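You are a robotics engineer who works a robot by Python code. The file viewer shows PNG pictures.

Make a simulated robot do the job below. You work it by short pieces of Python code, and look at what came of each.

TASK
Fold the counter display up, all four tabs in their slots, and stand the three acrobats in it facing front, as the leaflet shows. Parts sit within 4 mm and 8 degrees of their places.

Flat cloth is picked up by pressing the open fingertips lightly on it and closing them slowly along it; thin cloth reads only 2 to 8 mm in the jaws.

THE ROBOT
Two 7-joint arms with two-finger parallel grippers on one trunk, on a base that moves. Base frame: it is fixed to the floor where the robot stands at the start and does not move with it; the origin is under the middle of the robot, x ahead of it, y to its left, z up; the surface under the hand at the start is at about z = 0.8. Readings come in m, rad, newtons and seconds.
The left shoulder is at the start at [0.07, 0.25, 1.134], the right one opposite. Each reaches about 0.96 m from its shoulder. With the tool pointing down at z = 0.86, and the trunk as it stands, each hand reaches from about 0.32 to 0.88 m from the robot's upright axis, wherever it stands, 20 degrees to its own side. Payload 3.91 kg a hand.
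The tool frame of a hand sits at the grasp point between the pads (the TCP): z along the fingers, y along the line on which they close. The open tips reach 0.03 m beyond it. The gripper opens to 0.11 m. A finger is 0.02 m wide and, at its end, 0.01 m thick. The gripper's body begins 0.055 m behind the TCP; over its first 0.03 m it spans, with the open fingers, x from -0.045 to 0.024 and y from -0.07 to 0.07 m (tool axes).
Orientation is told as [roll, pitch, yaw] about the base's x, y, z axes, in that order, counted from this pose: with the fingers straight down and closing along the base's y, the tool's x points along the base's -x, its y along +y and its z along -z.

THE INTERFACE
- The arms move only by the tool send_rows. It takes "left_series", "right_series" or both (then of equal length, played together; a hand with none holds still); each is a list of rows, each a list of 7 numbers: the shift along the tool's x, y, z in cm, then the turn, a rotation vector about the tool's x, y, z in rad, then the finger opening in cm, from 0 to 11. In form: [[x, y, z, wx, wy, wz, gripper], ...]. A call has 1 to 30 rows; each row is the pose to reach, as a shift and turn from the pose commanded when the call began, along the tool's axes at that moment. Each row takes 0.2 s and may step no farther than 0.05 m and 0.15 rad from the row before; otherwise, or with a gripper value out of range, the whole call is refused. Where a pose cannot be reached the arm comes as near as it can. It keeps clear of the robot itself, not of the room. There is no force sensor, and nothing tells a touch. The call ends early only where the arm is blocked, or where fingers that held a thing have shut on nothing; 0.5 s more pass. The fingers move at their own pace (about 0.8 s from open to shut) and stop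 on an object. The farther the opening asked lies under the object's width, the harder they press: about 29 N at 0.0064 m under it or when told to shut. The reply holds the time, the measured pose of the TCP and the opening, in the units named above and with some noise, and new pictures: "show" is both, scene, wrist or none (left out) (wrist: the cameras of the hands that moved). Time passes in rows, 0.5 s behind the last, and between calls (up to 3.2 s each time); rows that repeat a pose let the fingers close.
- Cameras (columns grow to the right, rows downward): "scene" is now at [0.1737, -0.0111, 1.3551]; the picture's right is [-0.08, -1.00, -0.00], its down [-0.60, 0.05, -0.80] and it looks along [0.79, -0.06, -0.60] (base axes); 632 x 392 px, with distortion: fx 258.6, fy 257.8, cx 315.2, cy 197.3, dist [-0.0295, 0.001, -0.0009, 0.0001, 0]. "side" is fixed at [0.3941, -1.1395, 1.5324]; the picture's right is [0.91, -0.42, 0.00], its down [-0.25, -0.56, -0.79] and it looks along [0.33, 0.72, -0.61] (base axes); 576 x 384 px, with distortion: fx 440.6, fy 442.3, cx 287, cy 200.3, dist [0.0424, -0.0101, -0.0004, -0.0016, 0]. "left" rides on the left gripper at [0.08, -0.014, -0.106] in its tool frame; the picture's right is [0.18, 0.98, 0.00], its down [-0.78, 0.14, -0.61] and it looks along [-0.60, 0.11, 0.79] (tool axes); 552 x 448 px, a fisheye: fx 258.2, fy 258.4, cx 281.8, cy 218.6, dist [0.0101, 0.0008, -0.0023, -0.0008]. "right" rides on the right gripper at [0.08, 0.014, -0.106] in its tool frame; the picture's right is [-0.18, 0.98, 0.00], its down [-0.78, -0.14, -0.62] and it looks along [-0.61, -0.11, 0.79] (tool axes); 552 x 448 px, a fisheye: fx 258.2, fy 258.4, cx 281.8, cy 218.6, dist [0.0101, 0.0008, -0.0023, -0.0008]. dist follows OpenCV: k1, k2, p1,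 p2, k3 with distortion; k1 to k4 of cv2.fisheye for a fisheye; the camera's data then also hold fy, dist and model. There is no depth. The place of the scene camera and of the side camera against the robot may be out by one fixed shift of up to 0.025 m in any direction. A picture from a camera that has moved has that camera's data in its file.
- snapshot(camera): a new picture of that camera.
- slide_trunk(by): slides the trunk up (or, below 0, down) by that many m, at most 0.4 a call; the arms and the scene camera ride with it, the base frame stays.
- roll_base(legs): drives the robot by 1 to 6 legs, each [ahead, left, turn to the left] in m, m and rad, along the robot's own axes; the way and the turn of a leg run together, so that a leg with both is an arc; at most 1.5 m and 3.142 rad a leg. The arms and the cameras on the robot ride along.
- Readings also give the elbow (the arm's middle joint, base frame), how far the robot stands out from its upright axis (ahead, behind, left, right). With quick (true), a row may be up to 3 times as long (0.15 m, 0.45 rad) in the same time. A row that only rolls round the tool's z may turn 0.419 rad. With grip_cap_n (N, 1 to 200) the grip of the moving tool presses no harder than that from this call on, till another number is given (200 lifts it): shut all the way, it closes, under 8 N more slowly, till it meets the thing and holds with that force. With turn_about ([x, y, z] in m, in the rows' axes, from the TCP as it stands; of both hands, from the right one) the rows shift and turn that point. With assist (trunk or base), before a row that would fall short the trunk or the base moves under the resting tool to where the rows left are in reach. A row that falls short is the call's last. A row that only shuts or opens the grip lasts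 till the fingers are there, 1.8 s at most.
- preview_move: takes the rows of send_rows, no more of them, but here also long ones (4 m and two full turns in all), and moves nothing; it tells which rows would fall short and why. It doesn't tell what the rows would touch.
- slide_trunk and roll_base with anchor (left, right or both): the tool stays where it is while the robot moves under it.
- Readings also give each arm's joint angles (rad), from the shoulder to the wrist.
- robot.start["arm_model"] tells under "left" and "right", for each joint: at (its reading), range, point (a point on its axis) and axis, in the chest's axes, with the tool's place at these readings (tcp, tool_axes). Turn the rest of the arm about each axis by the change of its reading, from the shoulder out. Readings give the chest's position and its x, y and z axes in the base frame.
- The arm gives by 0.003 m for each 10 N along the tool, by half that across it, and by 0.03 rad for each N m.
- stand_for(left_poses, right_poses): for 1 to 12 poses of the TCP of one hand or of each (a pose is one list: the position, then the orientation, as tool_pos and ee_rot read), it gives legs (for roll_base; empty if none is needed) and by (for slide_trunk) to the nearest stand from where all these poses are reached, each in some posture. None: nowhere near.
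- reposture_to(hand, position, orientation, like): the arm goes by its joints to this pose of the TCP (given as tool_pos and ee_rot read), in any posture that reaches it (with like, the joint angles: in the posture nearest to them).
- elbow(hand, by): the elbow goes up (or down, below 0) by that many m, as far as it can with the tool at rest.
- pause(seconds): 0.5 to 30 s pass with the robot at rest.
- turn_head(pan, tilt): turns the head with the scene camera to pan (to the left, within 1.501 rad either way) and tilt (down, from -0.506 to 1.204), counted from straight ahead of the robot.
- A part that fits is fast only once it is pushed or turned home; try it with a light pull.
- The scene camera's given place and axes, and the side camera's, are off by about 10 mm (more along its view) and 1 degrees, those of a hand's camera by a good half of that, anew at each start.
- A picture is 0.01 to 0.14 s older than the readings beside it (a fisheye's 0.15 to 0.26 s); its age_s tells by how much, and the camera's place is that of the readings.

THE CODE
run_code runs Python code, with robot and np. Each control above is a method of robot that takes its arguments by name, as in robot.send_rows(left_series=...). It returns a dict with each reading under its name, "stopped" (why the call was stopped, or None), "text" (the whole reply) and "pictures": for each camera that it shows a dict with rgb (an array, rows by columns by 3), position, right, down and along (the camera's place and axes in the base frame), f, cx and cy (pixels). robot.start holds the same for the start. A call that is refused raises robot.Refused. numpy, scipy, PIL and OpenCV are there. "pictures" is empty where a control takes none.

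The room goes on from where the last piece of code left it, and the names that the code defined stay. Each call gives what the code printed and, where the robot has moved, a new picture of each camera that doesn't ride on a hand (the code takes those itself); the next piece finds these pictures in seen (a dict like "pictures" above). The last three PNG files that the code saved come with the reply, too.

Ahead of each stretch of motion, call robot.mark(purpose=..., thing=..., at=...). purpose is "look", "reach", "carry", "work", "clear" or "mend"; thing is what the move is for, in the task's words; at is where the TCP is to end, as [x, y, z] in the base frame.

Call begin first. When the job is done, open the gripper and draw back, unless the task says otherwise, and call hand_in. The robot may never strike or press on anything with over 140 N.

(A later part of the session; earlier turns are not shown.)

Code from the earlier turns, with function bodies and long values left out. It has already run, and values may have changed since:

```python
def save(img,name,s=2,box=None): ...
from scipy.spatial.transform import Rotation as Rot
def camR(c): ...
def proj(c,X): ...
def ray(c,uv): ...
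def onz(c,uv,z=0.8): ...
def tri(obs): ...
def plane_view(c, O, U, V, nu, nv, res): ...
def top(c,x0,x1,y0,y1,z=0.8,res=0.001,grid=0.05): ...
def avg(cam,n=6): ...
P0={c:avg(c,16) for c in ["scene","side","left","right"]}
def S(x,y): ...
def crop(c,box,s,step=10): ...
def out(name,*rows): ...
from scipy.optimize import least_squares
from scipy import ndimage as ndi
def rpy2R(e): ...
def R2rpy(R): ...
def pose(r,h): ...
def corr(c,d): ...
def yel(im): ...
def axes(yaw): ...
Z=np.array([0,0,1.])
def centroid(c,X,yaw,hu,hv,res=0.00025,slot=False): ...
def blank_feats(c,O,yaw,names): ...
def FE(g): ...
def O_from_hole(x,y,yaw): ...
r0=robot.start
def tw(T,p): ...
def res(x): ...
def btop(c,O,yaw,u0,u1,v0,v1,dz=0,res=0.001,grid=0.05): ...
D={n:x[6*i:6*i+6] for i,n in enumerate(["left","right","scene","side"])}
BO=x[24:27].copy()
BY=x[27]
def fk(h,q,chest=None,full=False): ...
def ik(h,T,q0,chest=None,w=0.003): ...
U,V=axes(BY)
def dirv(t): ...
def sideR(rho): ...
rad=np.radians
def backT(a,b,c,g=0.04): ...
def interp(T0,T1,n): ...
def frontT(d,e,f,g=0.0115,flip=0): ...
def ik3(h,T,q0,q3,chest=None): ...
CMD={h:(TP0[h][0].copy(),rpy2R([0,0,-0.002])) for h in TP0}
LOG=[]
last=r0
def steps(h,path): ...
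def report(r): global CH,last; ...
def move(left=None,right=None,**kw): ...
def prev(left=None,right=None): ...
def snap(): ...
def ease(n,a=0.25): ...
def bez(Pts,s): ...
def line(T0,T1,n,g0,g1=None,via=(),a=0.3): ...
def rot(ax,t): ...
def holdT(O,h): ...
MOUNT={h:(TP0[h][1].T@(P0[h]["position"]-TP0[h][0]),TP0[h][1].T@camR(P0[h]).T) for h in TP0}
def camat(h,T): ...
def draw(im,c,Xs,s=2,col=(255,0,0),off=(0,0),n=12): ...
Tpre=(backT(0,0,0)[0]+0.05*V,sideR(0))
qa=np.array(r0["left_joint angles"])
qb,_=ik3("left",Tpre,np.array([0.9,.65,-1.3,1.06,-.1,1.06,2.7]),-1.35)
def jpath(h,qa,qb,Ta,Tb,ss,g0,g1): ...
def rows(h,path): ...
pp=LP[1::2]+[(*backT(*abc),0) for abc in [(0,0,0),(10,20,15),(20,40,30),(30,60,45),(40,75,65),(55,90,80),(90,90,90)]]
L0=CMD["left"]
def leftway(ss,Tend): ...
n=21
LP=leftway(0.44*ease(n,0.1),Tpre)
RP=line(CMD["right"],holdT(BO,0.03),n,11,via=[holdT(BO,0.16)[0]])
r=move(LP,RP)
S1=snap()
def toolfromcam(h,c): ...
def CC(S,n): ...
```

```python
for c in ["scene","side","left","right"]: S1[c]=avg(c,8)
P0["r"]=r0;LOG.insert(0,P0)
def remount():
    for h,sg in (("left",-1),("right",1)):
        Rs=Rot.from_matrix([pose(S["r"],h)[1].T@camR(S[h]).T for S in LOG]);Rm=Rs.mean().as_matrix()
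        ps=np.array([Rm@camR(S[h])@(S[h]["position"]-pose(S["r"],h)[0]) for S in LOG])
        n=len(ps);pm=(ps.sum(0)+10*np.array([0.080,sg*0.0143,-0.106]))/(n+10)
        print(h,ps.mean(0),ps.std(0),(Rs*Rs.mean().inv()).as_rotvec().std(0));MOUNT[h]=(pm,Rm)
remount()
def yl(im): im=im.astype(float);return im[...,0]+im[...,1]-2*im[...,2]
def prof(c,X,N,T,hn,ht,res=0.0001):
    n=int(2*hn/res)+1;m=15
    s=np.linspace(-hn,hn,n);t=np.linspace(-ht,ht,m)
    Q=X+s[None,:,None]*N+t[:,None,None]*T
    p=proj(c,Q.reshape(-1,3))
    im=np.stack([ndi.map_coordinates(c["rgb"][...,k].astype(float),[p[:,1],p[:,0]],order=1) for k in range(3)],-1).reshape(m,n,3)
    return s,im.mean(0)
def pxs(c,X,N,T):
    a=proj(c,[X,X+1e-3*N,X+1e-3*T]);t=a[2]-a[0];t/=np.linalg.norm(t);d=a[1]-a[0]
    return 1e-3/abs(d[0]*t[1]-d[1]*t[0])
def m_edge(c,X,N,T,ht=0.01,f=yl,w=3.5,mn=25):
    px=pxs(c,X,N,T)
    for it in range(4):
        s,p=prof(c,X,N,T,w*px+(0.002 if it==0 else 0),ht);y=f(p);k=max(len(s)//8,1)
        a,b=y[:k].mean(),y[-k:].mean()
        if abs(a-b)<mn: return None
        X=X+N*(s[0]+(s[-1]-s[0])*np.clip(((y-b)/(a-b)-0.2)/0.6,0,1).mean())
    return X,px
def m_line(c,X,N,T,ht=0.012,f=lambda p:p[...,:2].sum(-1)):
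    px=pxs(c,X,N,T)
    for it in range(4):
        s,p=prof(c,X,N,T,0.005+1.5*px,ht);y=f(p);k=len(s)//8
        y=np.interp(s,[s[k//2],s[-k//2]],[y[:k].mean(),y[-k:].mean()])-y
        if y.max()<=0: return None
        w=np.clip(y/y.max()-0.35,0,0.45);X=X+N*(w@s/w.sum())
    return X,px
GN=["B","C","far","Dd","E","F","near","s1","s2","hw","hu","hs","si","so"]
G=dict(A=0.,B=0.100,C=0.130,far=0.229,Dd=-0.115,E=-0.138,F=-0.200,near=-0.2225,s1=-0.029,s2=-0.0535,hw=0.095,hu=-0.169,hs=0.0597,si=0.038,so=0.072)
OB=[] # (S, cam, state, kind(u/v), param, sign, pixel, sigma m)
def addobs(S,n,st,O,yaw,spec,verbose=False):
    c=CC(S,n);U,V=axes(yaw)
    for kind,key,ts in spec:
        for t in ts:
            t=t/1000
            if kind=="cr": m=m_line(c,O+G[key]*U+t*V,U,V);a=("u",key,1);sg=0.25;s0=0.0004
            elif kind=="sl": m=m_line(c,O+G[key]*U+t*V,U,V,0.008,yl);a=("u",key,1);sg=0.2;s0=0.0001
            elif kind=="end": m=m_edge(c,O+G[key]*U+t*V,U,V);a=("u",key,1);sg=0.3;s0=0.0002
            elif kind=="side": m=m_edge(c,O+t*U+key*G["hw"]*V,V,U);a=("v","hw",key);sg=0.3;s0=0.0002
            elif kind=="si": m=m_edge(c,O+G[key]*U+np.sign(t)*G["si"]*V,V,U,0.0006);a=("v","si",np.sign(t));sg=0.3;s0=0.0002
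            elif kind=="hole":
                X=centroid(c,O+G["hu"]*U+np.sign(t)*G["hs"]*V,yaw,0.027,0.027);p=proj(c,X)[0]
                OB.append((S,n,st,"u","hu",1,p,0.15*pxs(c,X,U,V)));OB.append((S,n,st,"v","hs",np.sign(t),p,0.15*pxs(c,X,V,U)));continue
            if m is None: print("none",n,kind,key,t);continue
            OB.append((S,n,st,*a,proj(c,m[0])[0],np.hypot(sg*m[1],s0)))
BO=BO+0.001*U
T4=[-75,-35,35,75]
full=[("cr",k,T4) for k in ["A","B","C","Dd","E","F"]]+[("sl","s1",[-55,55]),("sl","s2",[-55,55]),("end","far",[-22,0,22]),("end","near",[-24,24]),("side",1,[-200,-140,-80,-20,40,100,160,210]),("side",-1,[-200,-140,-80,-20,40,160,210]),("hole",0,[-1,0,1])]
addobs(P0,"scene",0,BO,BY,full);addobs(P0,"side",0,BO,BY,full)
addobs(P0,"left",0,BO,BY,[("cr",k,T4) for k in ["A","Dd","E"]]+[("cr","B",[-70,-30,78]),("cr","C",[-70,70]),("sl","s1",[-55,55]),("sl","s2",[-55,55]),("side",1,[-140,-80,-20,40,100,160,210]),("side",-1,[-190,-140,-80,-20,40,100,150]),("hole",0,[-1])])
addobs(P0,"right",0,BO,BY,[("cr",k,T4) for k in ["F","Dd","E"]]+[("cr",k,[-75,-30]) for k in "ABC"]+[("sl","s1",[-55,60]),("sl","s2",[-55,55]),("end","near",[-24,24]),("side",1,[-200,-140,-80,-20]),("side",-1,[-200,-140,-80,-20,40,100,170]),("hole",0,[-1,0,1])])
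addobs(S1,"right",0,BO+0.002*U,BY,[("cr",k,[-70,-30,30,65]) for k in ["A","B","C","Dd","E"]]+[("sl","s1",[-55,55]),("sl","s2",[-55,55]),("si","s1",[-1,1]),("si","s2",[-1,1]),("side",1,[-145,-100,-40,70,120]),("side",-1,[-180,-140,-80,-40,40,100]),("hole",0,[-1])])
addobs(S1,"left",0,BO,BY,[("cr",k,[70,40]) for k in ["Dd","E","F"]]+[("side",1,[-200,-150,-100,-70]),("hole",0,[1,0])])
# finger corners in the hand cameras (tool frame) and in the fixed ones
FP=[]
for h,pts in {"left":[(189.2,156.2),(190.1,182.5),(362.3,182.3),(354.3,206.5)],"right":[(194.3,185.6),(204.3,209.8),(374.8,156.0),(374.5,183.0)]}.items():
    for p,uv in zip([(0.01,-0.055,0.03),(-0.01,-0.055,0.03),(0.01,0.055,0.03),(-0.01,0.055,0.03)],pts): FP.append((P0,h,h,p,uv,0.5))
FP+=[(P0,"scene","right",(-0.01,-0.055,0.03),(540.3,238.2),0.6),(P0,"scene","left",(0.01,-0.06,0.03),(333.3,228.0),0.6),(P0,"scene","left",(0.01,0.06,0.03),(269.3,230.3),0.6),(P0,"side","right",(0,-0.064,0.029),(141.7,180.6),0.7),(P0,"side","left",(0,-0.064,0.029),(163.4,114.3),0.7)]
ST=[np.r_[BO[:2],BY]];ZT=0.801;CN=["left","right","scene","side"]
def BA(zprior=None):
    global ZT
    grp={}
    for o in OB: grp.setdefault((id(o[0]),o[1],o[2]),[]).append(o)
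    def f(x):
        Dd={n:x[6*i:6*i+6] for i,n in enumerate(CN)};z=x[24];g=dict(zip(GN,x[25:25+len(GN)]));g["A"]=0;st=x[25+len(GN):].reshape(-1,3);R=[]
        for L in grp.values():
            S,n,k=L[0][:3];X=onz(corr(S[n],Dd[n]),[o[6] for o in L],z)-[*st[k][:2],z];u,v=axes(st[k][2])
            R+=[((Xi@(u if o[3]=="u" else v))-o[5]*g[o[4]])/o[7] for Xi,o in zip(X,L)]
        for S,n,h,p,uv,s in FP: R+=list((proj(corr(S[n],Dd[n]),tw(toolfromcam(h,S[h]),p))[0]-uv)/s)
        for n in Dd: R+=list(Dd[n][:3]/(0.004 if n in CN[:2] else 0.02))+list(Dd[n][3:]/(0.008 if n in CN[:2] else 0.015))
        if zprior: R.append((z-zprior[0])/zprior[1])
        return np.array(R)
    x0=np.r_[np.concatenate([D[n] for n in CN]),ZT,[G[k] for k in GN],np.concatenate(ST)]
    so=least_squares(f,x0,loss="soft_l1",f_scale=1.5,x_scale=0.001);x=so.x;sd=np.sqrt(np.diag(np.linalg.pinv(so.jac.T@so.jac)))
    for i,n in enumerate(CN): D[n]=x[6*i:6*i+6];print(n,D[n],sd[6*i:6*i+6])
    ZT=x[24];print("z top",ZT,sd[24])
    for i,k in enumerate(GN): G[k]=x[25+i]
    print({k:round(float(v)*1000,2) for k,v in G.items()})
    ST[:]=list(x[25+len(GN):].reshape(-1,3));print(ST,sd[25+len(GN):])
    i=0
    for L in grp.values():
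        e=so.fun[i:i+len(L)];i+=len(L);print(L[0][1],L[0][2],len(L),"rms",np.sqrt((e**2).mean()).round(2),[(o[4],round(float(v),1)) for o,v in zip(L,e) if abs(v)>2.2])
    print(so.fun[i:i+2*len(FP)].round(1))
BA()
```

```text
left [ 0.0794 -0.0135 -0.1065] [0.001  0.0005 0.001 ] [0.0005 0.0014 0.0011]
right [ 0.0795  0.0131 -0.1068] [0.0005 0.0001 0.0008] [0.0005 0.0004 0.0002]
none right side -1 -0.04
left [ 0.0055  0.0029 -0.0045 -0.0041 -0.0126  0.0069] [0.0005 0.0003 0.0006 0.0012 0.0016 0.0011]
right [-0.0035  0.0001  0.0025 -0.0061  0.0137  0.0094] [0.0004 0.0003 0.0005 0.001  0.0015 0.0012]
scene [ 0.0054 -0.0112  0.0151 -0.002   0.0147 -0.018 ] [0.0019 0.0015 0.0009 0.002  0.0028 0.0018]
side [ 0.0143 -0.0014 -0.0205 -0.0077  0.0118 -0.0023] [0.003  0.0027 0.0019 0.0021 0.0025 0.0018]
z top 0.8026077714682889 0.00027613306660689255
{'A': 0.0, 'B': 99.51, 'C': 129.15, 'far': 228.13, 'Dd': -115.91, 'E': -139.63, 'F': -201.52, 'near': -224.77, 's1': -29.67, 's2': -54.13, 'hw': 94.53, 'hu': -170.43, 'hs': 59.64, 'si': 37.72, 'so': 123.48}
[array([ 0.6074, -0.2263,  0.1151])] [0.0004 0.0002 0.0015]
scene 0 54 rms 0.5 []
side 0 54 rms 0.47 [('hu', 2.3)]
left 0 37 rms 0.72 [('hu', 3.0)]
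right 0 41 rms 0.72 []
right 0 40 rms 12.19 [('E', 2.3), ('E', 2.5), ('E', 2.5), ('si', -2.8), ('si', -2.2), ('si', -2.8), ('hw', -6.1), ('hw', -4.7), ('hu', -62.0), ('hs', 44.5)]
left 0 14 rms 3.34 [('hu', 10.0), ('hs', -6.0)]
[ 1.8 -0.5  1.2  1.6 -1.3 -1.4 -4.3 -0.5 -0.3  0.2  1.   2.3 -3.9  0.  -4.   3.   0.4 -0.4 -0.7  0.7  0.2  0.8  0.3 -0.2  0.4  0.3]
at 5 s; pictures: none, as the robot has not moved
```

```python
OB[:]=[o for o in OB if not (o[0] is S1 and o[4] in("hu","hs"))]
GN=GN[:-1];G["so"]=0.0715
for o in OB:
    if o[0] is S1 and o[1]=="right" and o[4]=="hw": print(o[5],(onz(CC(S1,"right"),o[6],ZT)[0]-BO)@np.array([U,V]).T)
p=np.array([138.2,38.0])
PE={}
def CC(S,n): return corr(corr(S[n],PE.get((id(S),n),np.zeros(6))),D[n])
def BA(zprior=None,sp=0.0007,sr=0.001):
    global ZT
    grp={}
    for o in OB: grp.setdefault((id(o[0]),o[1],o[2]),[]).append(o)
    keys=list(dict.fromkeys(k[:2] for k in grp));n0=25+len(GN);n1=n0+3*len(ST)
    def f(x):
        Dd={n:x[6*i:6*i+6] for i,n in enumerate(CN)};z=x[24];g=dict(zip(GN,x[25:n0]));g["A"]=0;st=x[n0:n1].reshape(-1,3);R=[]
        pe=dict(zip(keys,x[n1:].reshape(-1,6)))
        for L in grp.values():
            S,n,k=L[0][:3];X=onz(corr(corr(S[n],pe[id(S),n]),Dd[n]),[o[6] for o in L],z)-[*st[k][:2],z];u,v=axes(st[k][2])
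            R+=[((Xi@(u if o[3]=="u" else v))-o[5]*g[o[4]])/o[7] for Xi,o in zip(X,L)]
        for S,n,h,p,uv,s in FP: R+=list((proj(corr(S[n],Dd[n]),tw(toolfromcam(h,S[h]),p))[0]-uv)/s)
        for n in Dd: R+=list(Dd[n][:3]/(0.004 if n in CN[:2] else 0.02))+list(Dd[n][3:]/(0.008 if n in CN[:2] else 0.015))
        for e in pe.values(): R+=list(e[:3]/sp)+list(e[3:]/sr)
        if zprior: R.append((z-zprior[0])/zprior[1])
        return np.array(R)
    x0=np.r_[np.concatenate([D[n] for n in CN]),ZT,[G[k] for k in GN],np.concatenate(ST),np.concatenate([PE.get(k,np.zeros(6)) for k in keys])]
    so=least_squares(f,x0,loss="cauchy",f_scale=2.5,x_scale=0.001);x=so.x;sd=np.sqrt(np.diag(np.linalg.pinv(so.jac.T@so.jac)))
    for i,n in enumerate(CN): D[n]=x[6*i:6*i+6];print(n,D[n],sd[6*i:6*i+6])
    ZT=x[24];print("z top",ZT,sd[24])
    for i,k in enumerate(GN): G[k]=x[25+i]
    print({k:round(float(v)*1000,2) for k,v in G.items()})
    ST[:]=list(x[n0:n1].reshape(-1,3));print(ST,sd[n0:n1]);PE.update(zip(keys,x[n1:].reshape(-1,6)))
    i=0
    for k,L in grp.items():
        e=so.fun[i:i+len(L)];i+=len(L);print(L[0][1],L[0][2],len(L),"rms",np.sqrt((e**2).mean()).round(2),PE[k[:2]],[(o[4],round(float(v),1)) for o,v in zip(L,e) if abs(v)>2.2])
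    print(so.fun[i:i+2*len(FP)].round(1))
BA()
```

```text
1 [-0.1449  0.0938]
1 [-0.0997  0.0938]
1 [-0.0395  0.0945]
1 [0.0712 0.0942]
1 [0.1215 0.0938]
-1 [-0.1801 -0.0935]
-1 [-0.1401 -0.0935]
-1 [-0.0802 -0.0939]
-1 [ 0.0398 -0.0945]
-1 [ 0.0999 -0.0943]
left [ 0.0051  0.0032 -0.0031 -0.0003 -0.0111  0.0056] [0.0005 0.0004 0.0006 0.0019 0.0023 0.0018]
right [-0.0034  0.0006  0.0039 -0.0036  0.0107  0.0061] [0.0004 0.0003 0.0005 0.0014 0.0021 0.0017]
scene [ 0.0051 -0.0124  0.0158 -0.006   0.015  -0.0205] [0.002  0.0016 0.0013 0.0028 0.0035 0.0021]
side [ 0.0177  0.0013 -0.0185 -0.0054  0.0088 -0.0032] [0.0034 0.0029 0.0028 0.0026 0.0031 0.0022]
z top 0.8011192585242044 0.0007472409577916699
{'A': 0.0, 'B': 99.41, 'C': 128.92, 'far': 227.76, 'Dd': -116.05, 'E': -139.74, 'F': -201.35, 'near': -224.62, 's1': -29.7, 's2': -54.2, 'hw': 94.8, 'hu': -170.1, 'hs': 60.04, 'si': 38.07, 'so': 71.5}
[array([ 0.6076, -0.2269,  0.1184])] [0.0007 0.0005 0.002 ]
scene 0 54 rms 0.4 [-0.     -0.0002  0.0003  0.0002 -0.0002 -0.0001] []
side 0 54 rms 0.4 [ 0.0001  0.0004  0.     -0.0007  0.0002 -0.0002] []
left 0 37 rms 0.36 [-0.0002  0.0001 -0.0005 -0.0004 -0.0004  0.0002] []
right 0 41 rms 0.39 [ 0.0004  0.0004  0.0001 -0.0002  0.0004 -0.0001] []
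right 0 38 rms 0.47 [ 0.0004 -0.001  -0.0023  0.0004 -0.      0.0002] []
left 0 10 rms 0.44 [ 0.     -0.0005 -0.0004  0.0006  0.0002 -0.0002] []
[ 0.9 -0.9  0.2  1.8  0.4 -0.6 -2.9  0.7 -0.1 -1.3  1.2  1.4 -0.6 -1.1 -0.9  2.6  0.6  0.1 -0.7  0.2  0.1  0.  -0.6 -1.1  0.4 -0.1]
at 5 s; pictures: none, as the robot has not moved
```

```python
BO=np.r_[ST[0][:2],0.8013];BY=ST[0][2];U,V=axes(BY)
def est(S,h):
    a=pose(S["r"],h);b=toolfromcam(h,S[h])
    return (a[0]+b[0])/2,Rot.from_matrix([a[1],b[1]]).mean().as_matrix()
b=toolfromcam("right",corr(S1["right"],PE[id(S1),"right"]));print(b[0],est(S1,"right")[0],CMD["right"][0])
CMD["right"]=((b[0]+est(S1,"right")[0])/2,est(S1,"right")[1])
CMD["left"]=est(S1,"left")
RH=rot(V,-rad(20))@rpy2R([0,0,BY])
n=6
RP=line(CMD["right"],holdT(BO,-0.0025),n,11,a=0.45)
LP=leftway(0.44+0.10*ease(n,0.2),Tpre)
print(steps("left",LP),steps("right",RP))
r=move(LP,RP)
def snap(n=4):
    S={c:avg(c,n) for c in ["scene","side","left","right"]}
    S["r"]=last;S["cmd"]=dict(CMD);LOG.append(S)
    for h in CMD:
        p,R=toolfromcam(h,S[h]);print(h,"cam-derived err",(np.array([U,V,Z])@(p-CMD[h][0])*1000).round(1),(np.array([U,V,Z])@Rot.from_matrix(R@CMD[h][1].T).as_rotvec()).round(3))
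    return S
S2=snap()
RSPEC=[("cr",k,[-45,-15,15,45]) for k in ["A","Dd","E"]]+[("sl","s1",[-52,50]),("sl","s2",[-49,48]),("si","s1",[-1,1]),("si","s2",[-1,1]),("side",1,[-140,-110,-85]),("side",-1,[-170,-140,-110,-85])]
addobs(S2,"right",0,BO,BY,RSPEC);BA()
T=toolfromcam("right",corr(S2["right"],PE[id(S2),"right"]));print(tw(T,[[0.01,0.06,0.03],[0.01,-0.06,0.03]]))
save(S2["right"]["rgb"],"a.png",2)
```

```text
[ 0.5232 -0.2368  0.8656] [ 0.5251 -0.2368  0.8652] [ 0.5254 -0.2364  0.8623]
(np.float64(0.009104861227813291), 0.12701180537168372) (np.float64(0.00967259067096587), 0.001520636209837444)
t 7.1 stopped None chest [0.0035, -0.0008, 1.1329]
left [0.6285 0.2086 0.917 ] err uvz mm [ 1.2  1.3 -1.1] rot [-0.001 -0.001  0.004] open 0.0678 q [1.356, 0.667, -1.522, 1.11, -0.623, 1.682, 0.37]
right [ 0.5272 -0.2355  0.8326] err uvz mm [0.  0.9 2.2] rot [-0.002 -0.005  0.001] open 0.1098 q [1.117, 0.979, -1.389, 2.138, -2.201, 1.356, -2.08]
left cam-derived err [-0.1  0.6 -2.5] [ 0.001 -0.004  0.003]
right cam-derived err [0.4 0.4 1.5] [-0.003 -0.005  0.001]
left [ 0.0051  0.0032 -0.003  -0.0004 -0.011   0.005 ] [0.0005 0.0004 0.0006 0.002  0.0022 0.0018]
right [-0.0035  0.0006  0.0036 -0.004   0.0107  0.0058] [0.0004 0.0003 0.0005 0.0012 0.0021 0.0015]
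scene [ 0.0053 -0.0123  0.0156 -0.0057  0.0146 -0.0205] [0.002  0.0016 0.0013 0.0027 0.0034 0.0021]
side [ 0.0183  0.0013 -0.0199 -0.0056  0.0089 -0.0036] [0.0035 0.0029 0.0027 0.0026 0.0031 0.0022]
z top 0.8004887117085312 0.0006654323296115743
{'A': 0.0, 'B': 99.61, 'C': 129.18, 'far': 228.18, 'Dd': -116.17, 'E': -139.91, 'F': -201.65, 'near': -224.95, 's1': -29.74, 's2': -54.3, 'hw': 94.93, 'hu': -170.34, 'hs': 60.12, 'si': 38.21, 'so': 71.5}
[array([ 0.6081, -0.227 ,  0.1186])] [0.0007 0.0004 0.002 ]
scene 0 54 rms 0.41 [-0.0001 -0.0002  0.0003  0.0002 -0.0002 -0.0001] []
side 0 54 rms 0.4 [ 0.0002  0.0004  0.0001 -0.0007  0.0003 -0.0002] []
left 0 37 rms 0.38 [-0.      0.0002 -0.0003 -0.0006 -0.0003  0.0004] []
right 0 41 rms 0.39 [ 0.0002  0.0004  0.0005 -0.0002  0.0002 -0.0001] []
right 0 38 rms 0.47 [ 0.0003 -0.0012 -0.0015  0.0006 -0.      0.0003] []
left 0 10 rms 0.45 [-0.0002 -0.0008 -0.0005  0.0009  0.     -0.0004] []
right 0 27 rms 0.55 [ 0.0001  0.0003 -0.0022 -0.0002  0.0002 -0.0001] []
[ 0.9 -1.   0.2  1.7  0.5 -0.5 -2.8  0.8  0.2 -1.5  1.5  1.1 -0.9 -1.  -1.2  2.5  0.6  0.2 -0.7  0.2  0.2  0.1 -0.8 -1.2  0.3 -0.1]
[[ 0.5198 -0.1763  0.8015]
 [ 0.5342 -0.2954  0.8019]]
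at 7 s; pictures: scene, side, a.png
```

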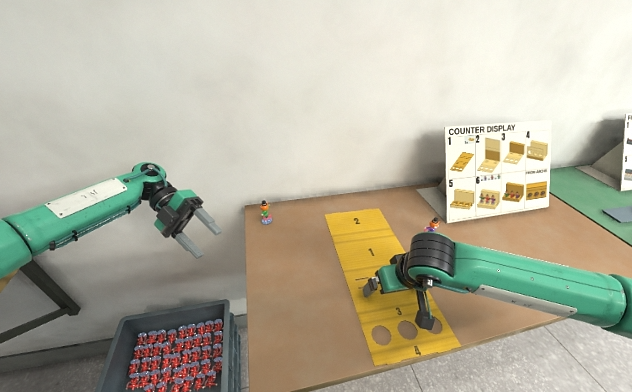

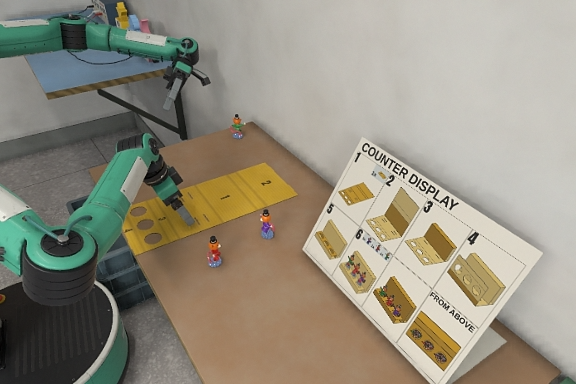

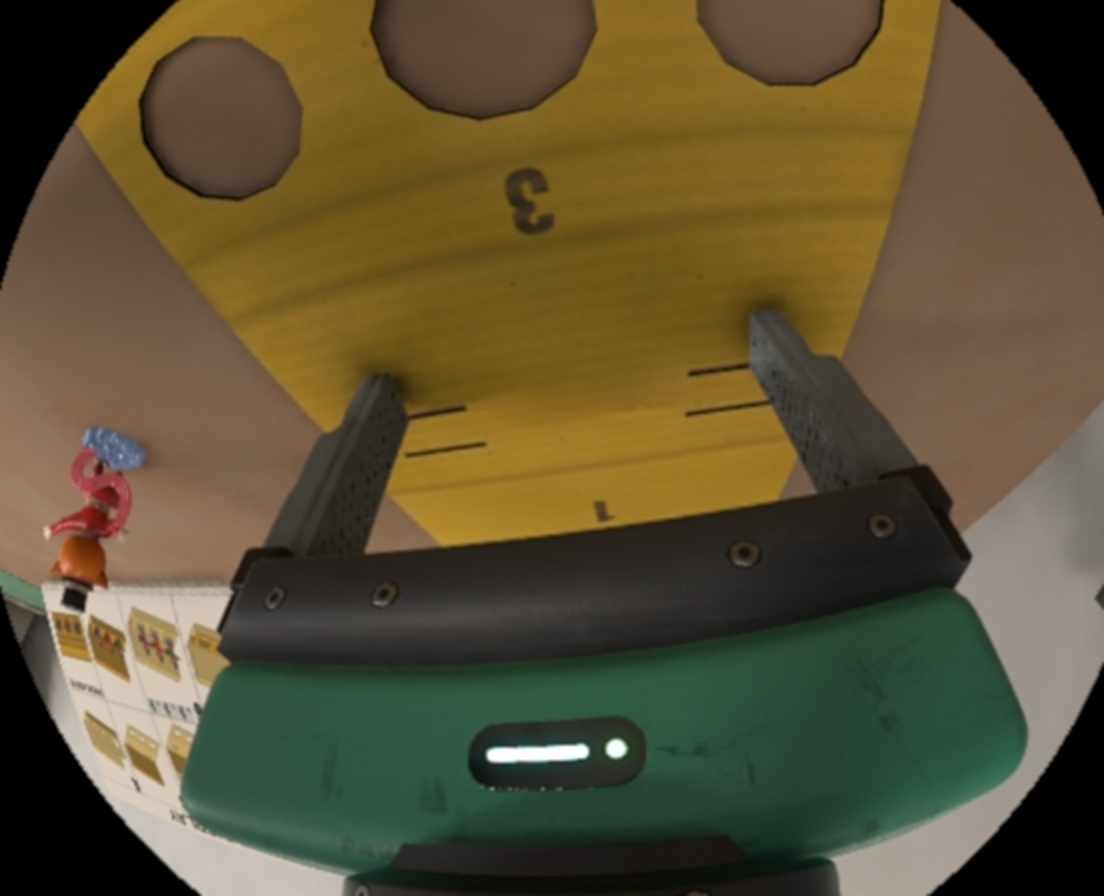

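```python
red=lambda p:(p[...,0]-p[...,2])
pts=[]
for S,n,us in [(P0,"scene",[-150,-50,50,150,250]),(P0,"left",[-150,-50,50,150]),(P0,"right",[-200,-100,0,100,200]),(P0,"side",[-200,-20,100,200]),(S1,"left",[-200,-150,-100,-50])]:
    o=[]
    for u in us:
        m=m_edge(CC(S,n),BO-0.0015*Z+u/1000*U+(0.337+0.025*u/1000)*V,V,U,f=red,mn=10)
        if m: o.append((u,round(float((m[0]-BO)@V*1000),1)))
    print(n,o);pts+=o
pts=np.array(pts);TE=np.polyfit(pts[:,0],pts[:,1],1);print(TE)
out("a.png",[btop(CC(S2,"scene"),BO,BY,0.15,0.35,0.2,0.4,res=0.0003,grid=0.02),btop(CC(S2,"side"),BO,BY,0.15,0.35,0.2,0.4,res=0.0003,grid=0.02)])
```

```text
scene [(-150, 335.3), (-50, 338.0), (50, 341.6), (150, 344.4), (250, 347.6)]
left [(-150, 334.8), (50, 340.9), (150, 344.3)]
right [(-200, 333.1), (-100, 336.8), (0, 339.3), (100, 342.1), (200, 345.9)]
side [(-200, 331.0), (-20, 337.2), (100, 340.7), (200, 344.4)]
left [(-200, 335.5), (-150, 335.8), (-100, 337.6), (-50, 339.3)]
[  0.0295 339.4829]
at 7 s; pictures: a.png
```

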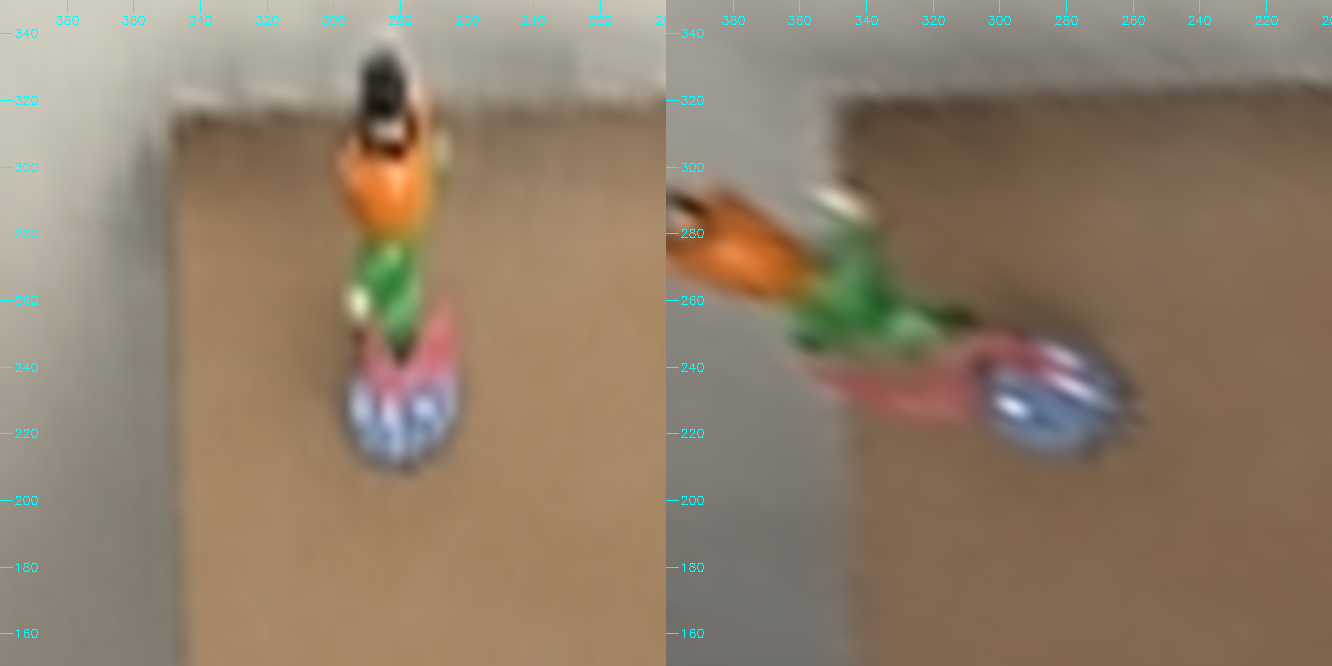

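```python
O1=BO-0.045*U+0.267*V;U0,V0=U.copy(),V.copy();BO0=BO.copy();BY0=BY
Y1=BY+0.03;U,V=axes(Y1);RH=rot(V,-rad(20))@rpy2R([0,0,Y1])
Tpre=(backT(0,0,0)[0]+0.035*V,sideR(0))
qb,_=ik3("left",Tpre,qb,-1.45);print(qb)
Ra=CMD["right"];Rb=holdT(O1,-0.0032);via=Ra[0]-0.045*U0+0.09*V0-0.001*Z
rv=Rot.from_matrix(Rb[1]@Ra[1].T).as_rotvec()
def drag(ss): return [(bez([Ra[0],via,Rb[0]],s),Rot.from_rotvec(rv*s).as_matrix()@Ra[1],11) for s in ss]
n=9
RP=drag(0.33*ease(n,0.35));LP=leftway(0.54+0.16*ease(n,0.15),Tpre)
print(steps("left",LP),steps("right",RP))
robot.mark(purpose="work",thing="counter display",at=list(Rb[0]))
r=move(LP,RP)
S3=snap()
save(S3["right"]["rgb"],"a.png",2)
```

```text
[ 0.9905  0.7139 -1.45    1.0771 -0.0235  1.0803  2.6448]
(np.float64(0.008090557008652209), 0.12911085024712765) (np.float64(0.012840841246032299), 0.0016923076923076959)
t 9.5 stopped None chest [0.0032, -0.0012, 1.1344]
left [0.6486 0.2194 0.8654] err uvz mm [ 2.4  0.  -0.7] rot [-0.001  0.001  0.003] open 0.053 q [1.258, 0.656, -1.618, 0.955, -0.311, 1.599, 1.087]
right [ 0.4955 -0.1696  0.8321] err uvz mm [1.2 1.5 2.2] rot [ 0.001 -0.01   0.002] open 0.1098 q [1.105, 0.843, -1.414, 2.21, -2.272, 1.47, -1.92]
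left cam-derived err [-0.1  1.5 -0.9] [ 0.    -0.001  0.001]
right cam-derived err [ 1.5 -0.5  3.7] [-0.002 -0.008  0.001]
at 10 s; pictures: scene, side, a.png
```

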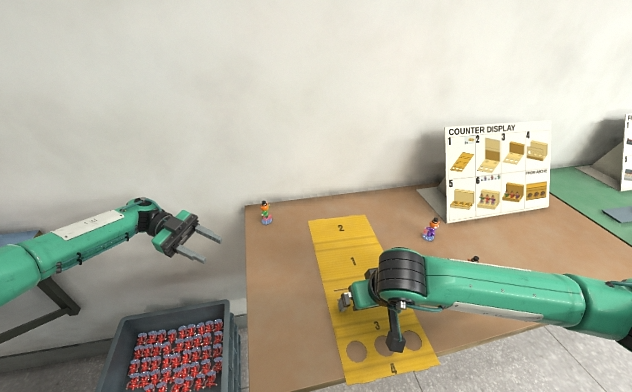

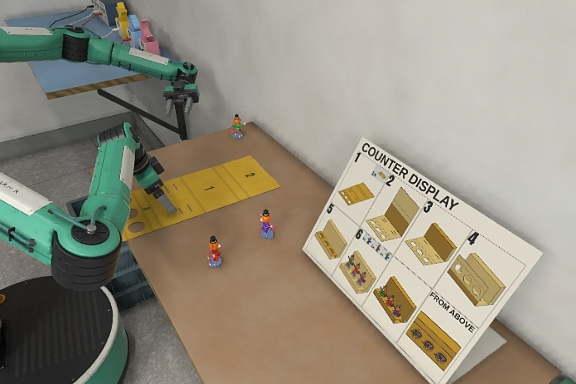

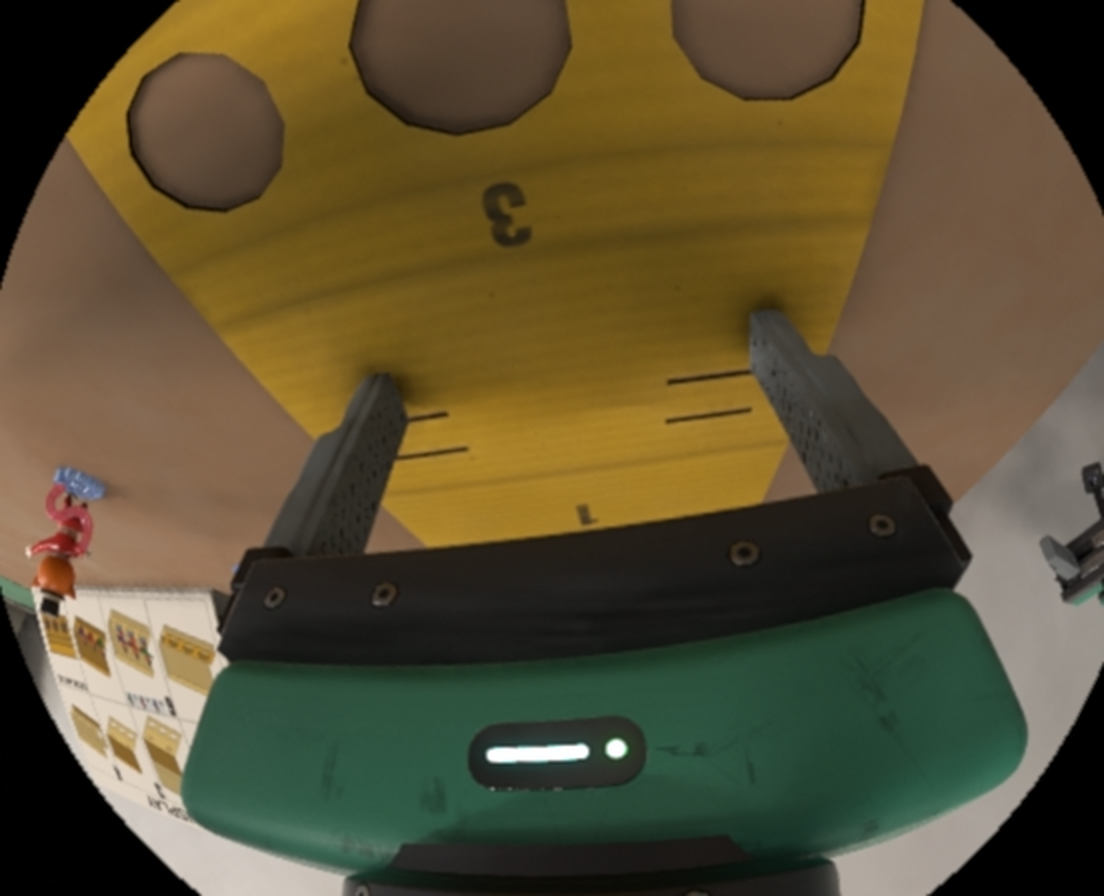

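```python
def fitpose(S,n,O,yaw,spec,it=2):
    O=O.copy()
    for i in range(it):
        k=len(OB);addobs(S,n,-1,O,yaw,spec);L=OB[k:];del OB[k:]
        X=onz(CC(S,n),[o[6] for o in L],O[2])
        def f(x):
            u,v=axes(x[2]);return np.array([(((Xi-[x[0],x[1],O[2]])@(u if o[3]=="u" else v))-o[5]*G[o[4]])/o[7] for Xi,o in zip(X,L)])
        so=least_squares(f,[O[0],O[1],yaw],loss="soft_l1",x_scale=0.001);O[:2]=so.x[:2];yaw=so.x[2]
    print(n,O,round(yaw,4),so.fun.round(1));return O,yaw
Og=BO0+CMD["right"][0]-Ra[0]-0.006*V+0.003*U;Og[2]=ZT
RSPEC=[("cr",k,[-40,-15,15,45]) for k in ["A","Dd","E"]]+[("sl","s1",[-50,50]),("sl","s2",[48]),("si","s1",[-1,1]),("si","s2",[-1,1]),("side",1,[-140,-110,-90]),("side",-1,[-170,-140,-110,-85])]
Oa,ya=fitpose(S3,"right",Og,BY0+0.01,RSPEC)
SSPEC=[("cr",k,[-35,0,35,75]) for k in ["A","B","C"]]+[("cr","F",[35,75]),("end","far",[-22,0,22]),("side",1,[-180,-140,-80,-20,40,100,160,210]),("side",-1,[120,160,210])]
Ob,yb=fitpose(S3,"scene",Oa,ya,SSPEC)
print((Oa-(BO0+CMD["right"][0]-Ra[0]))@np.array([U,V]).T,(O1-Oa)@np.array([U,V]).T)
```

```text
none right si s1 0.001
none right si s2 0.001
right [ 0.582  -0.1697  0.8005] 0.108 [ 0.8  0.4  0.2  0.1 -2.  -0.5  0.8  0.3 -0.9 -1.1 -0.5 -0.3  0.9  0.4  0.2 -0.6  0.4 -0.1  0.1  1.5  1.4  1.7 -2.1 -0.8 -0.6 -1.1]
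scene [ 0.5797 -0.1696  0.8005] 0.1084 [ 7.3 -0.1 -0.2 -0.5 -0.4 -0.3  0.2 -0.   0.2  0.4 -0.1 -0.4  0.3 -0.  -0.1 -0.1 -0.3  0.2 -0.1  0.3 -0.1 -0.3 -0.  -0.4 -0.1  0.5 -0.1  0.3]
[ 0.0059 -0.009 ] [-0.0202  0.2079]
at 10 s; pictures: none, as the robot has not moved
```

```python
Ra=CMD["right"];Rb=(Ra[0]+0.214*V-0.020*U,rot(Z,0.038)@RH)
RP=line(Ra,Rb,9,11,9,via=[Ra[0]+0.09*V-0.018*U],a=0.3)
n=15
RP+=[RP[-1]]*(n-9);LP=leftway(0.70+0.30*ease(n,0.12),Tpre)
print(steps("left",LP),steps("right",RP));prev(LP,RP)
robot.mark(purpose="work",thing="counter display",at=list(Rb[0]))
r=move(LP,RP)
S4=snap()
save(S4["right"]["rgb"],"a.png",2);save(S4["left"]["rgb"],"b.png",2)
out("c.png",[btop(CC(S4,n),O1,Y1,-0.25,0.3,-0.15,0.2,res=0.0006,grid=0.02) for n in ["scene","side"]])
```

```text
(np.float64(0.007131990441661716), 0.14056234606604576) (np.float64(0.03576004503564965), 0.009222222222222241)
every row is in reach
t 13.0 stopped None chest [0.0051, 0.0019, 1.1337]
left [0.6781 0.1999 0.8014] err uvz mm [0.8 1.4 0.1] rot [ 0.001 -0.004  0.002] open 0.0306 q [1.147, 0.719, -1.761, 1.093, 0.248, 1.089, 2.494]
right [0.444  0.0392 0.8327] err uvz mm [1.1 1.6 2.8] rot [ 0.    -0.01   0.003] open 0.0905 q [1.107, 0.272, -1.494, 2.07, -2.36, 1.719, -1.641]
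left cam-derived err [ 0.9  0.9 -0.1] [-0.001 -0.005 -0.   ]
right cam-derived err [ 0.3 -0.1  3.5] [-0.002 -0.011  0.001]
at 13 s; pictures: scene, side, a.png, b.png, c.png
```

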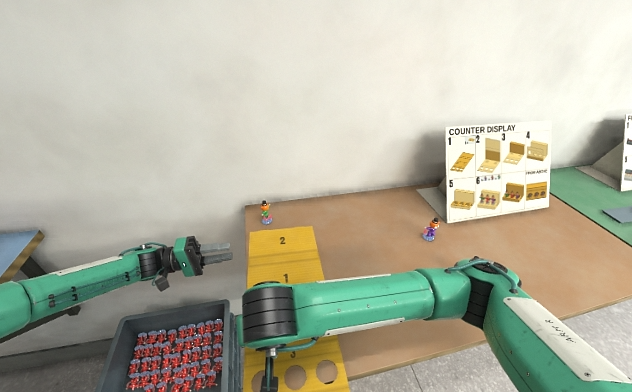

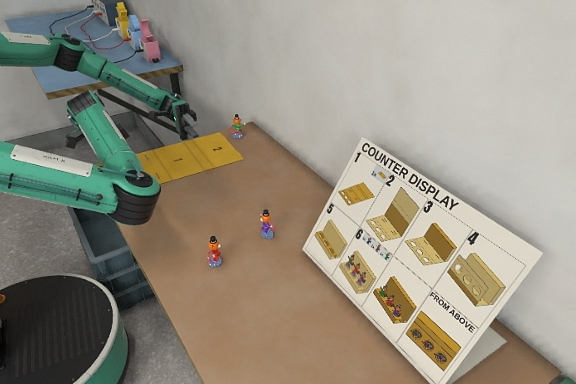

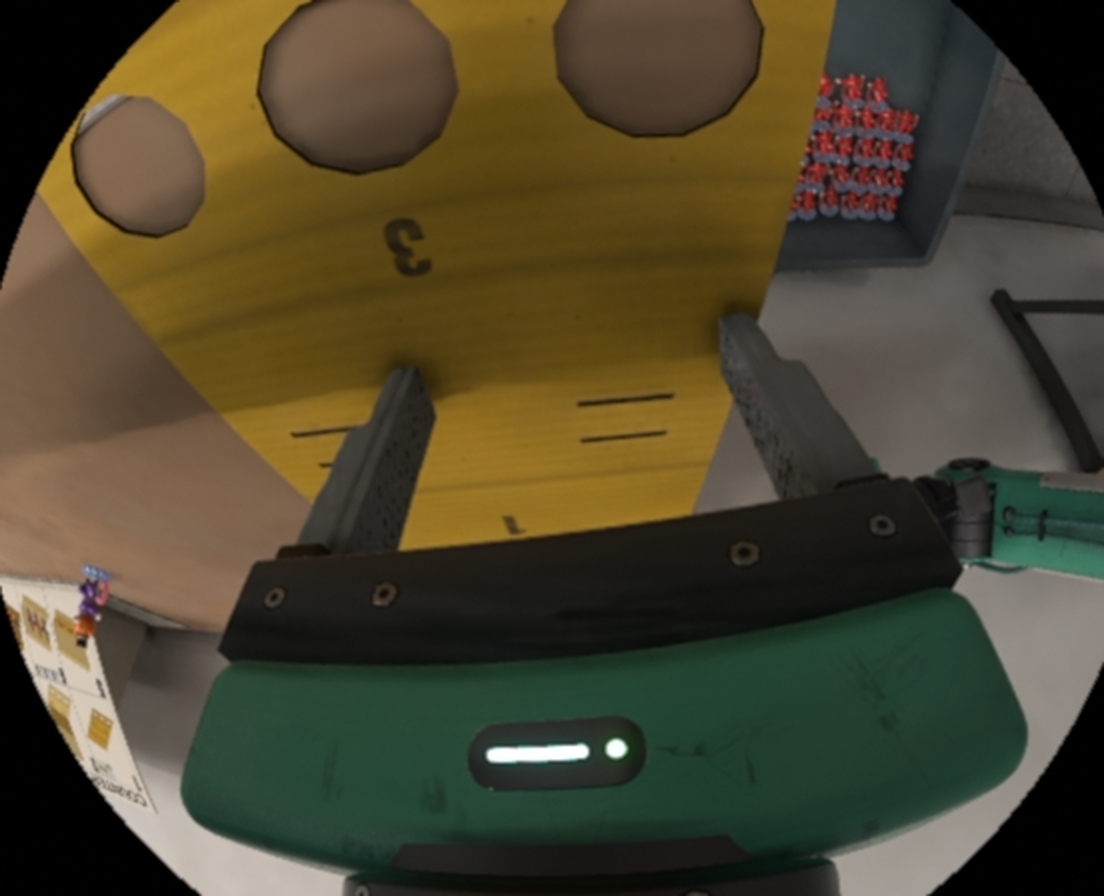

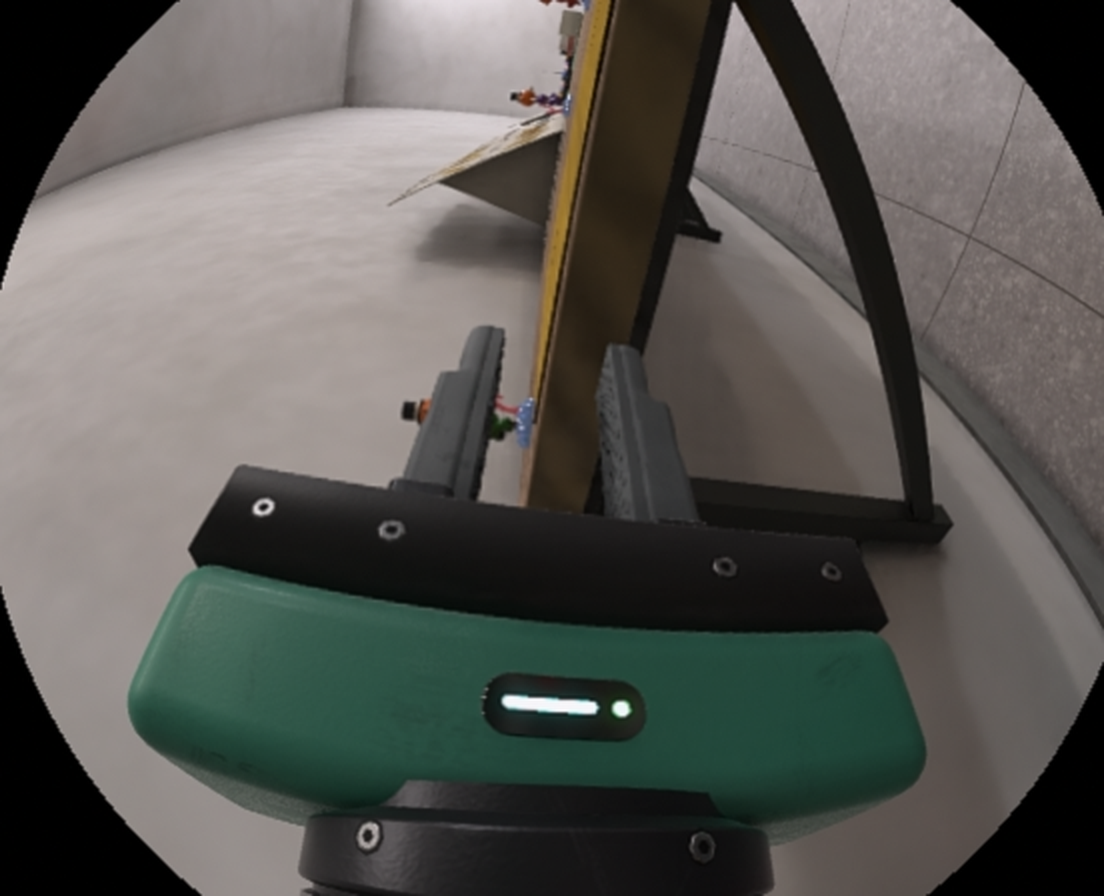

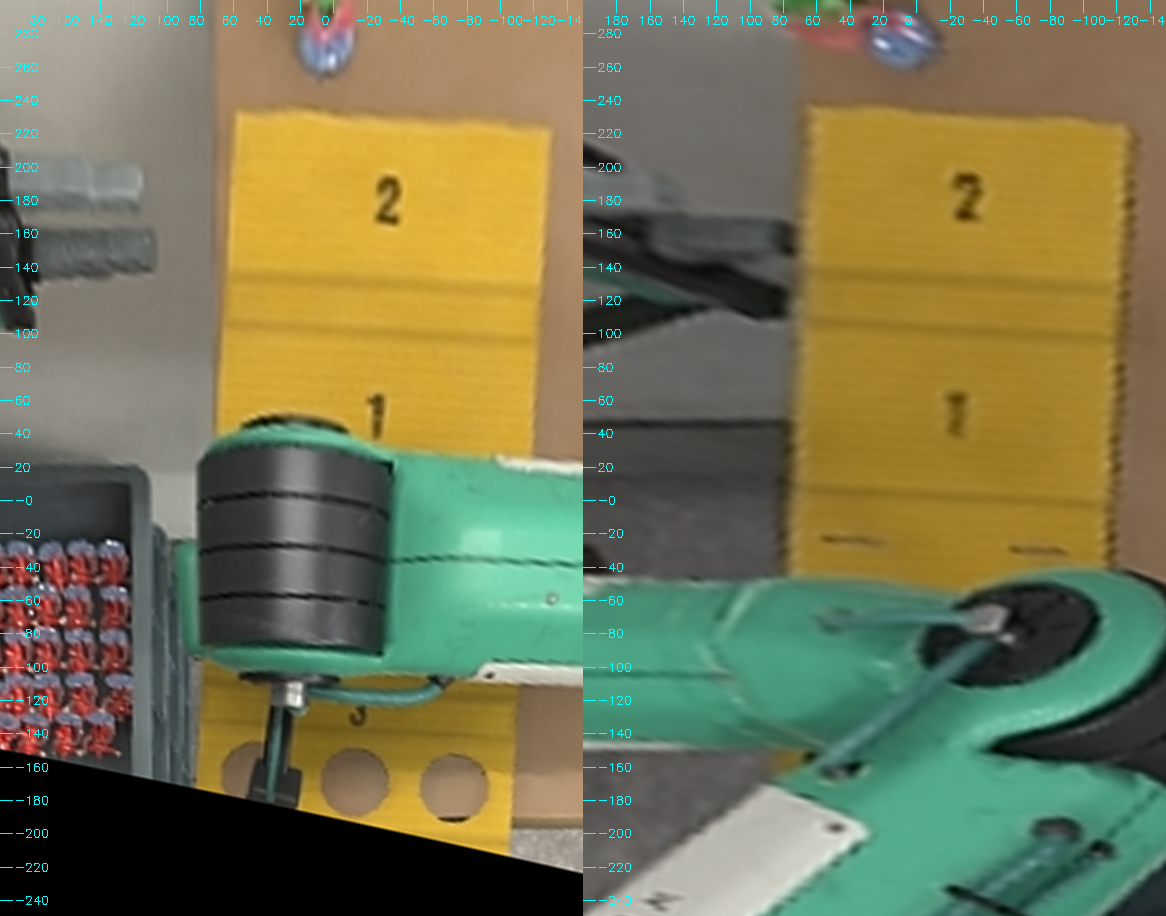

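```python
SSPEC=[("cr",k,[-75,-35,35,75]) for k in ["B","C"]]+[("end","far",[-22,0,22]),("side",1,[100,160,210]),("side",-1,[-180,-140,60,120,160,210])]
Og=O1-0.023*V+0.001*U;Og[2]=ZT
Ob,yb=fitpose(S4,"scene",Og,Y1-0.055,SSPEC)
RS2=[("cr",k,[-40,-25,25,45]) for k in ["Dd","E"]]+[("cr","A",[20,50,80]),("sl","s1",[55]),("sl","s2",[55,-60]),("side",1,[-170,-140,-120,-40,10]),("side",-1,[-160,-140,-110,-85,-40])]
Oa,ya=fitpose(S4,"right",Ob,yb,RS2)
Oc=(Oa+Ob)/2;Oc[2]=0.8013;yc=(ya+yb)/2
def holdT2(O,yaw,u,v,h,dy=0):
    Uu,Vv=axes(yaw);R=rot(Z,dy)@rot(Vv,-rad(20))@rpy2R([0,0,yaw])
    return O+u*Uu+v*Vv+h*Z-R@np.array([0.01,0,0.03]),R
Ra=CMD["right"];Rm=holdT2(Oc,yc,-0.081,-0.004,-0.003,-0.013);Rb=holdT2(O1,Y1,-0.081,-0.001,-0.0032)
RP=line(Ra,Rm,7,9,11,via=[Ra[0]+0.016*Z,Rm[0]+0.016*Z],a=0.3)
RP=[(p,R,g) for (p,R,_),g in zip(RP,[9,9.6,10.4,11,11,11,11])]
RP+=line(Rm,Rb,5,11,a=0.4)
print(steps("right",RP),np.array([(p-Ra[0])@np.array([U,V,Z]).T for p,R,g in RP])*1000)
robot.mark(purpose="work",thing="counter display",at=list(Rb[0]))
r=move(right=RP)
S5=snap()
save(S5["right"]["rgb"],"a.png",2);save(S5["left"]["rgb"],"b.png",2)
out("c.png",[btop(CC(S5,n),O1,Y1,-0.25,0.3,-0.15,0.2,res=0.0006,grid=0.02) for n in ["scene","side"]])
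```

```text
scene [0.536  0.0113 0.8005] 0.0922 [-0.4 -0.1  0.   0.1  0.4  0.3  0.1 -0.2 -0.1 -0.1 -0.1  0.5  0.1 -0.7 -0.2  0.  -0.   0.4 -0.1 -0.1]
right [0.5378 0.0104 0.8005] 0.0934 [-0.6 -0.8 -0.8 -0.6  0.5  0.4 -0.  -0.5  0.4  0.1  0.5  0.6  0.1  0.3  0.6  0.4 -0.1  0.6  0.4 -1.  -0.1 -0.2 -0.8 -1. ]
(np.float64(0.012134132609970486), 0.022867528347814296) [[  0.047   -0.2715   2.2192]
 [  0.6766  -3.9071   7.518 ]
 [  2.394  -13.8253  11.5066]
 [  4.4644 -25.7815  11.5122]
 [  6.1818 -35.6997   7.5328]
 [  6.8114 -39.3353   2.2373]
 [  6.8584 -39.6068   0.0184]
 [  6.6801 -37.8495   0.0018]
 [  6.1453 -32.5775  -0.0482]
 [  5.4322 -25.5482  -0.1149]
 [  4.8973 -20.2763  -0.1649]
 [  4.719  -18.5189  -0.1816]]
t 15.7 stopped None chest [0.0045, 0.0011, 1.1332]
left [0.6778 0.1997 0.8013] err uvz mm [0.5 1.3 0. ] rot [ 0.001 -0.002  0.002] open 0.0306 q [1.148, 0.721, -1.761, 1.094, 0.248, 1.089, 2.496]
right [0.4503 0.0207 0.8329] err uvz mm [-0.1  0.9  3.2] rot [-0.    -0.004 -0.004] open 0.1102 q [1.103, 0.314, -1.477, 2.084, -2.351, 1.724, -1.63]
left cam-derived err [ 0.6  0.8 -0.1] [-0.001 -0.004 -0.   ]
right cam-derived err [0.4 0.1 4.5] [-0.001 -0.003 -0.004]
at 16 s; pictures: scene, side, a.png, b.png, c.png
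```

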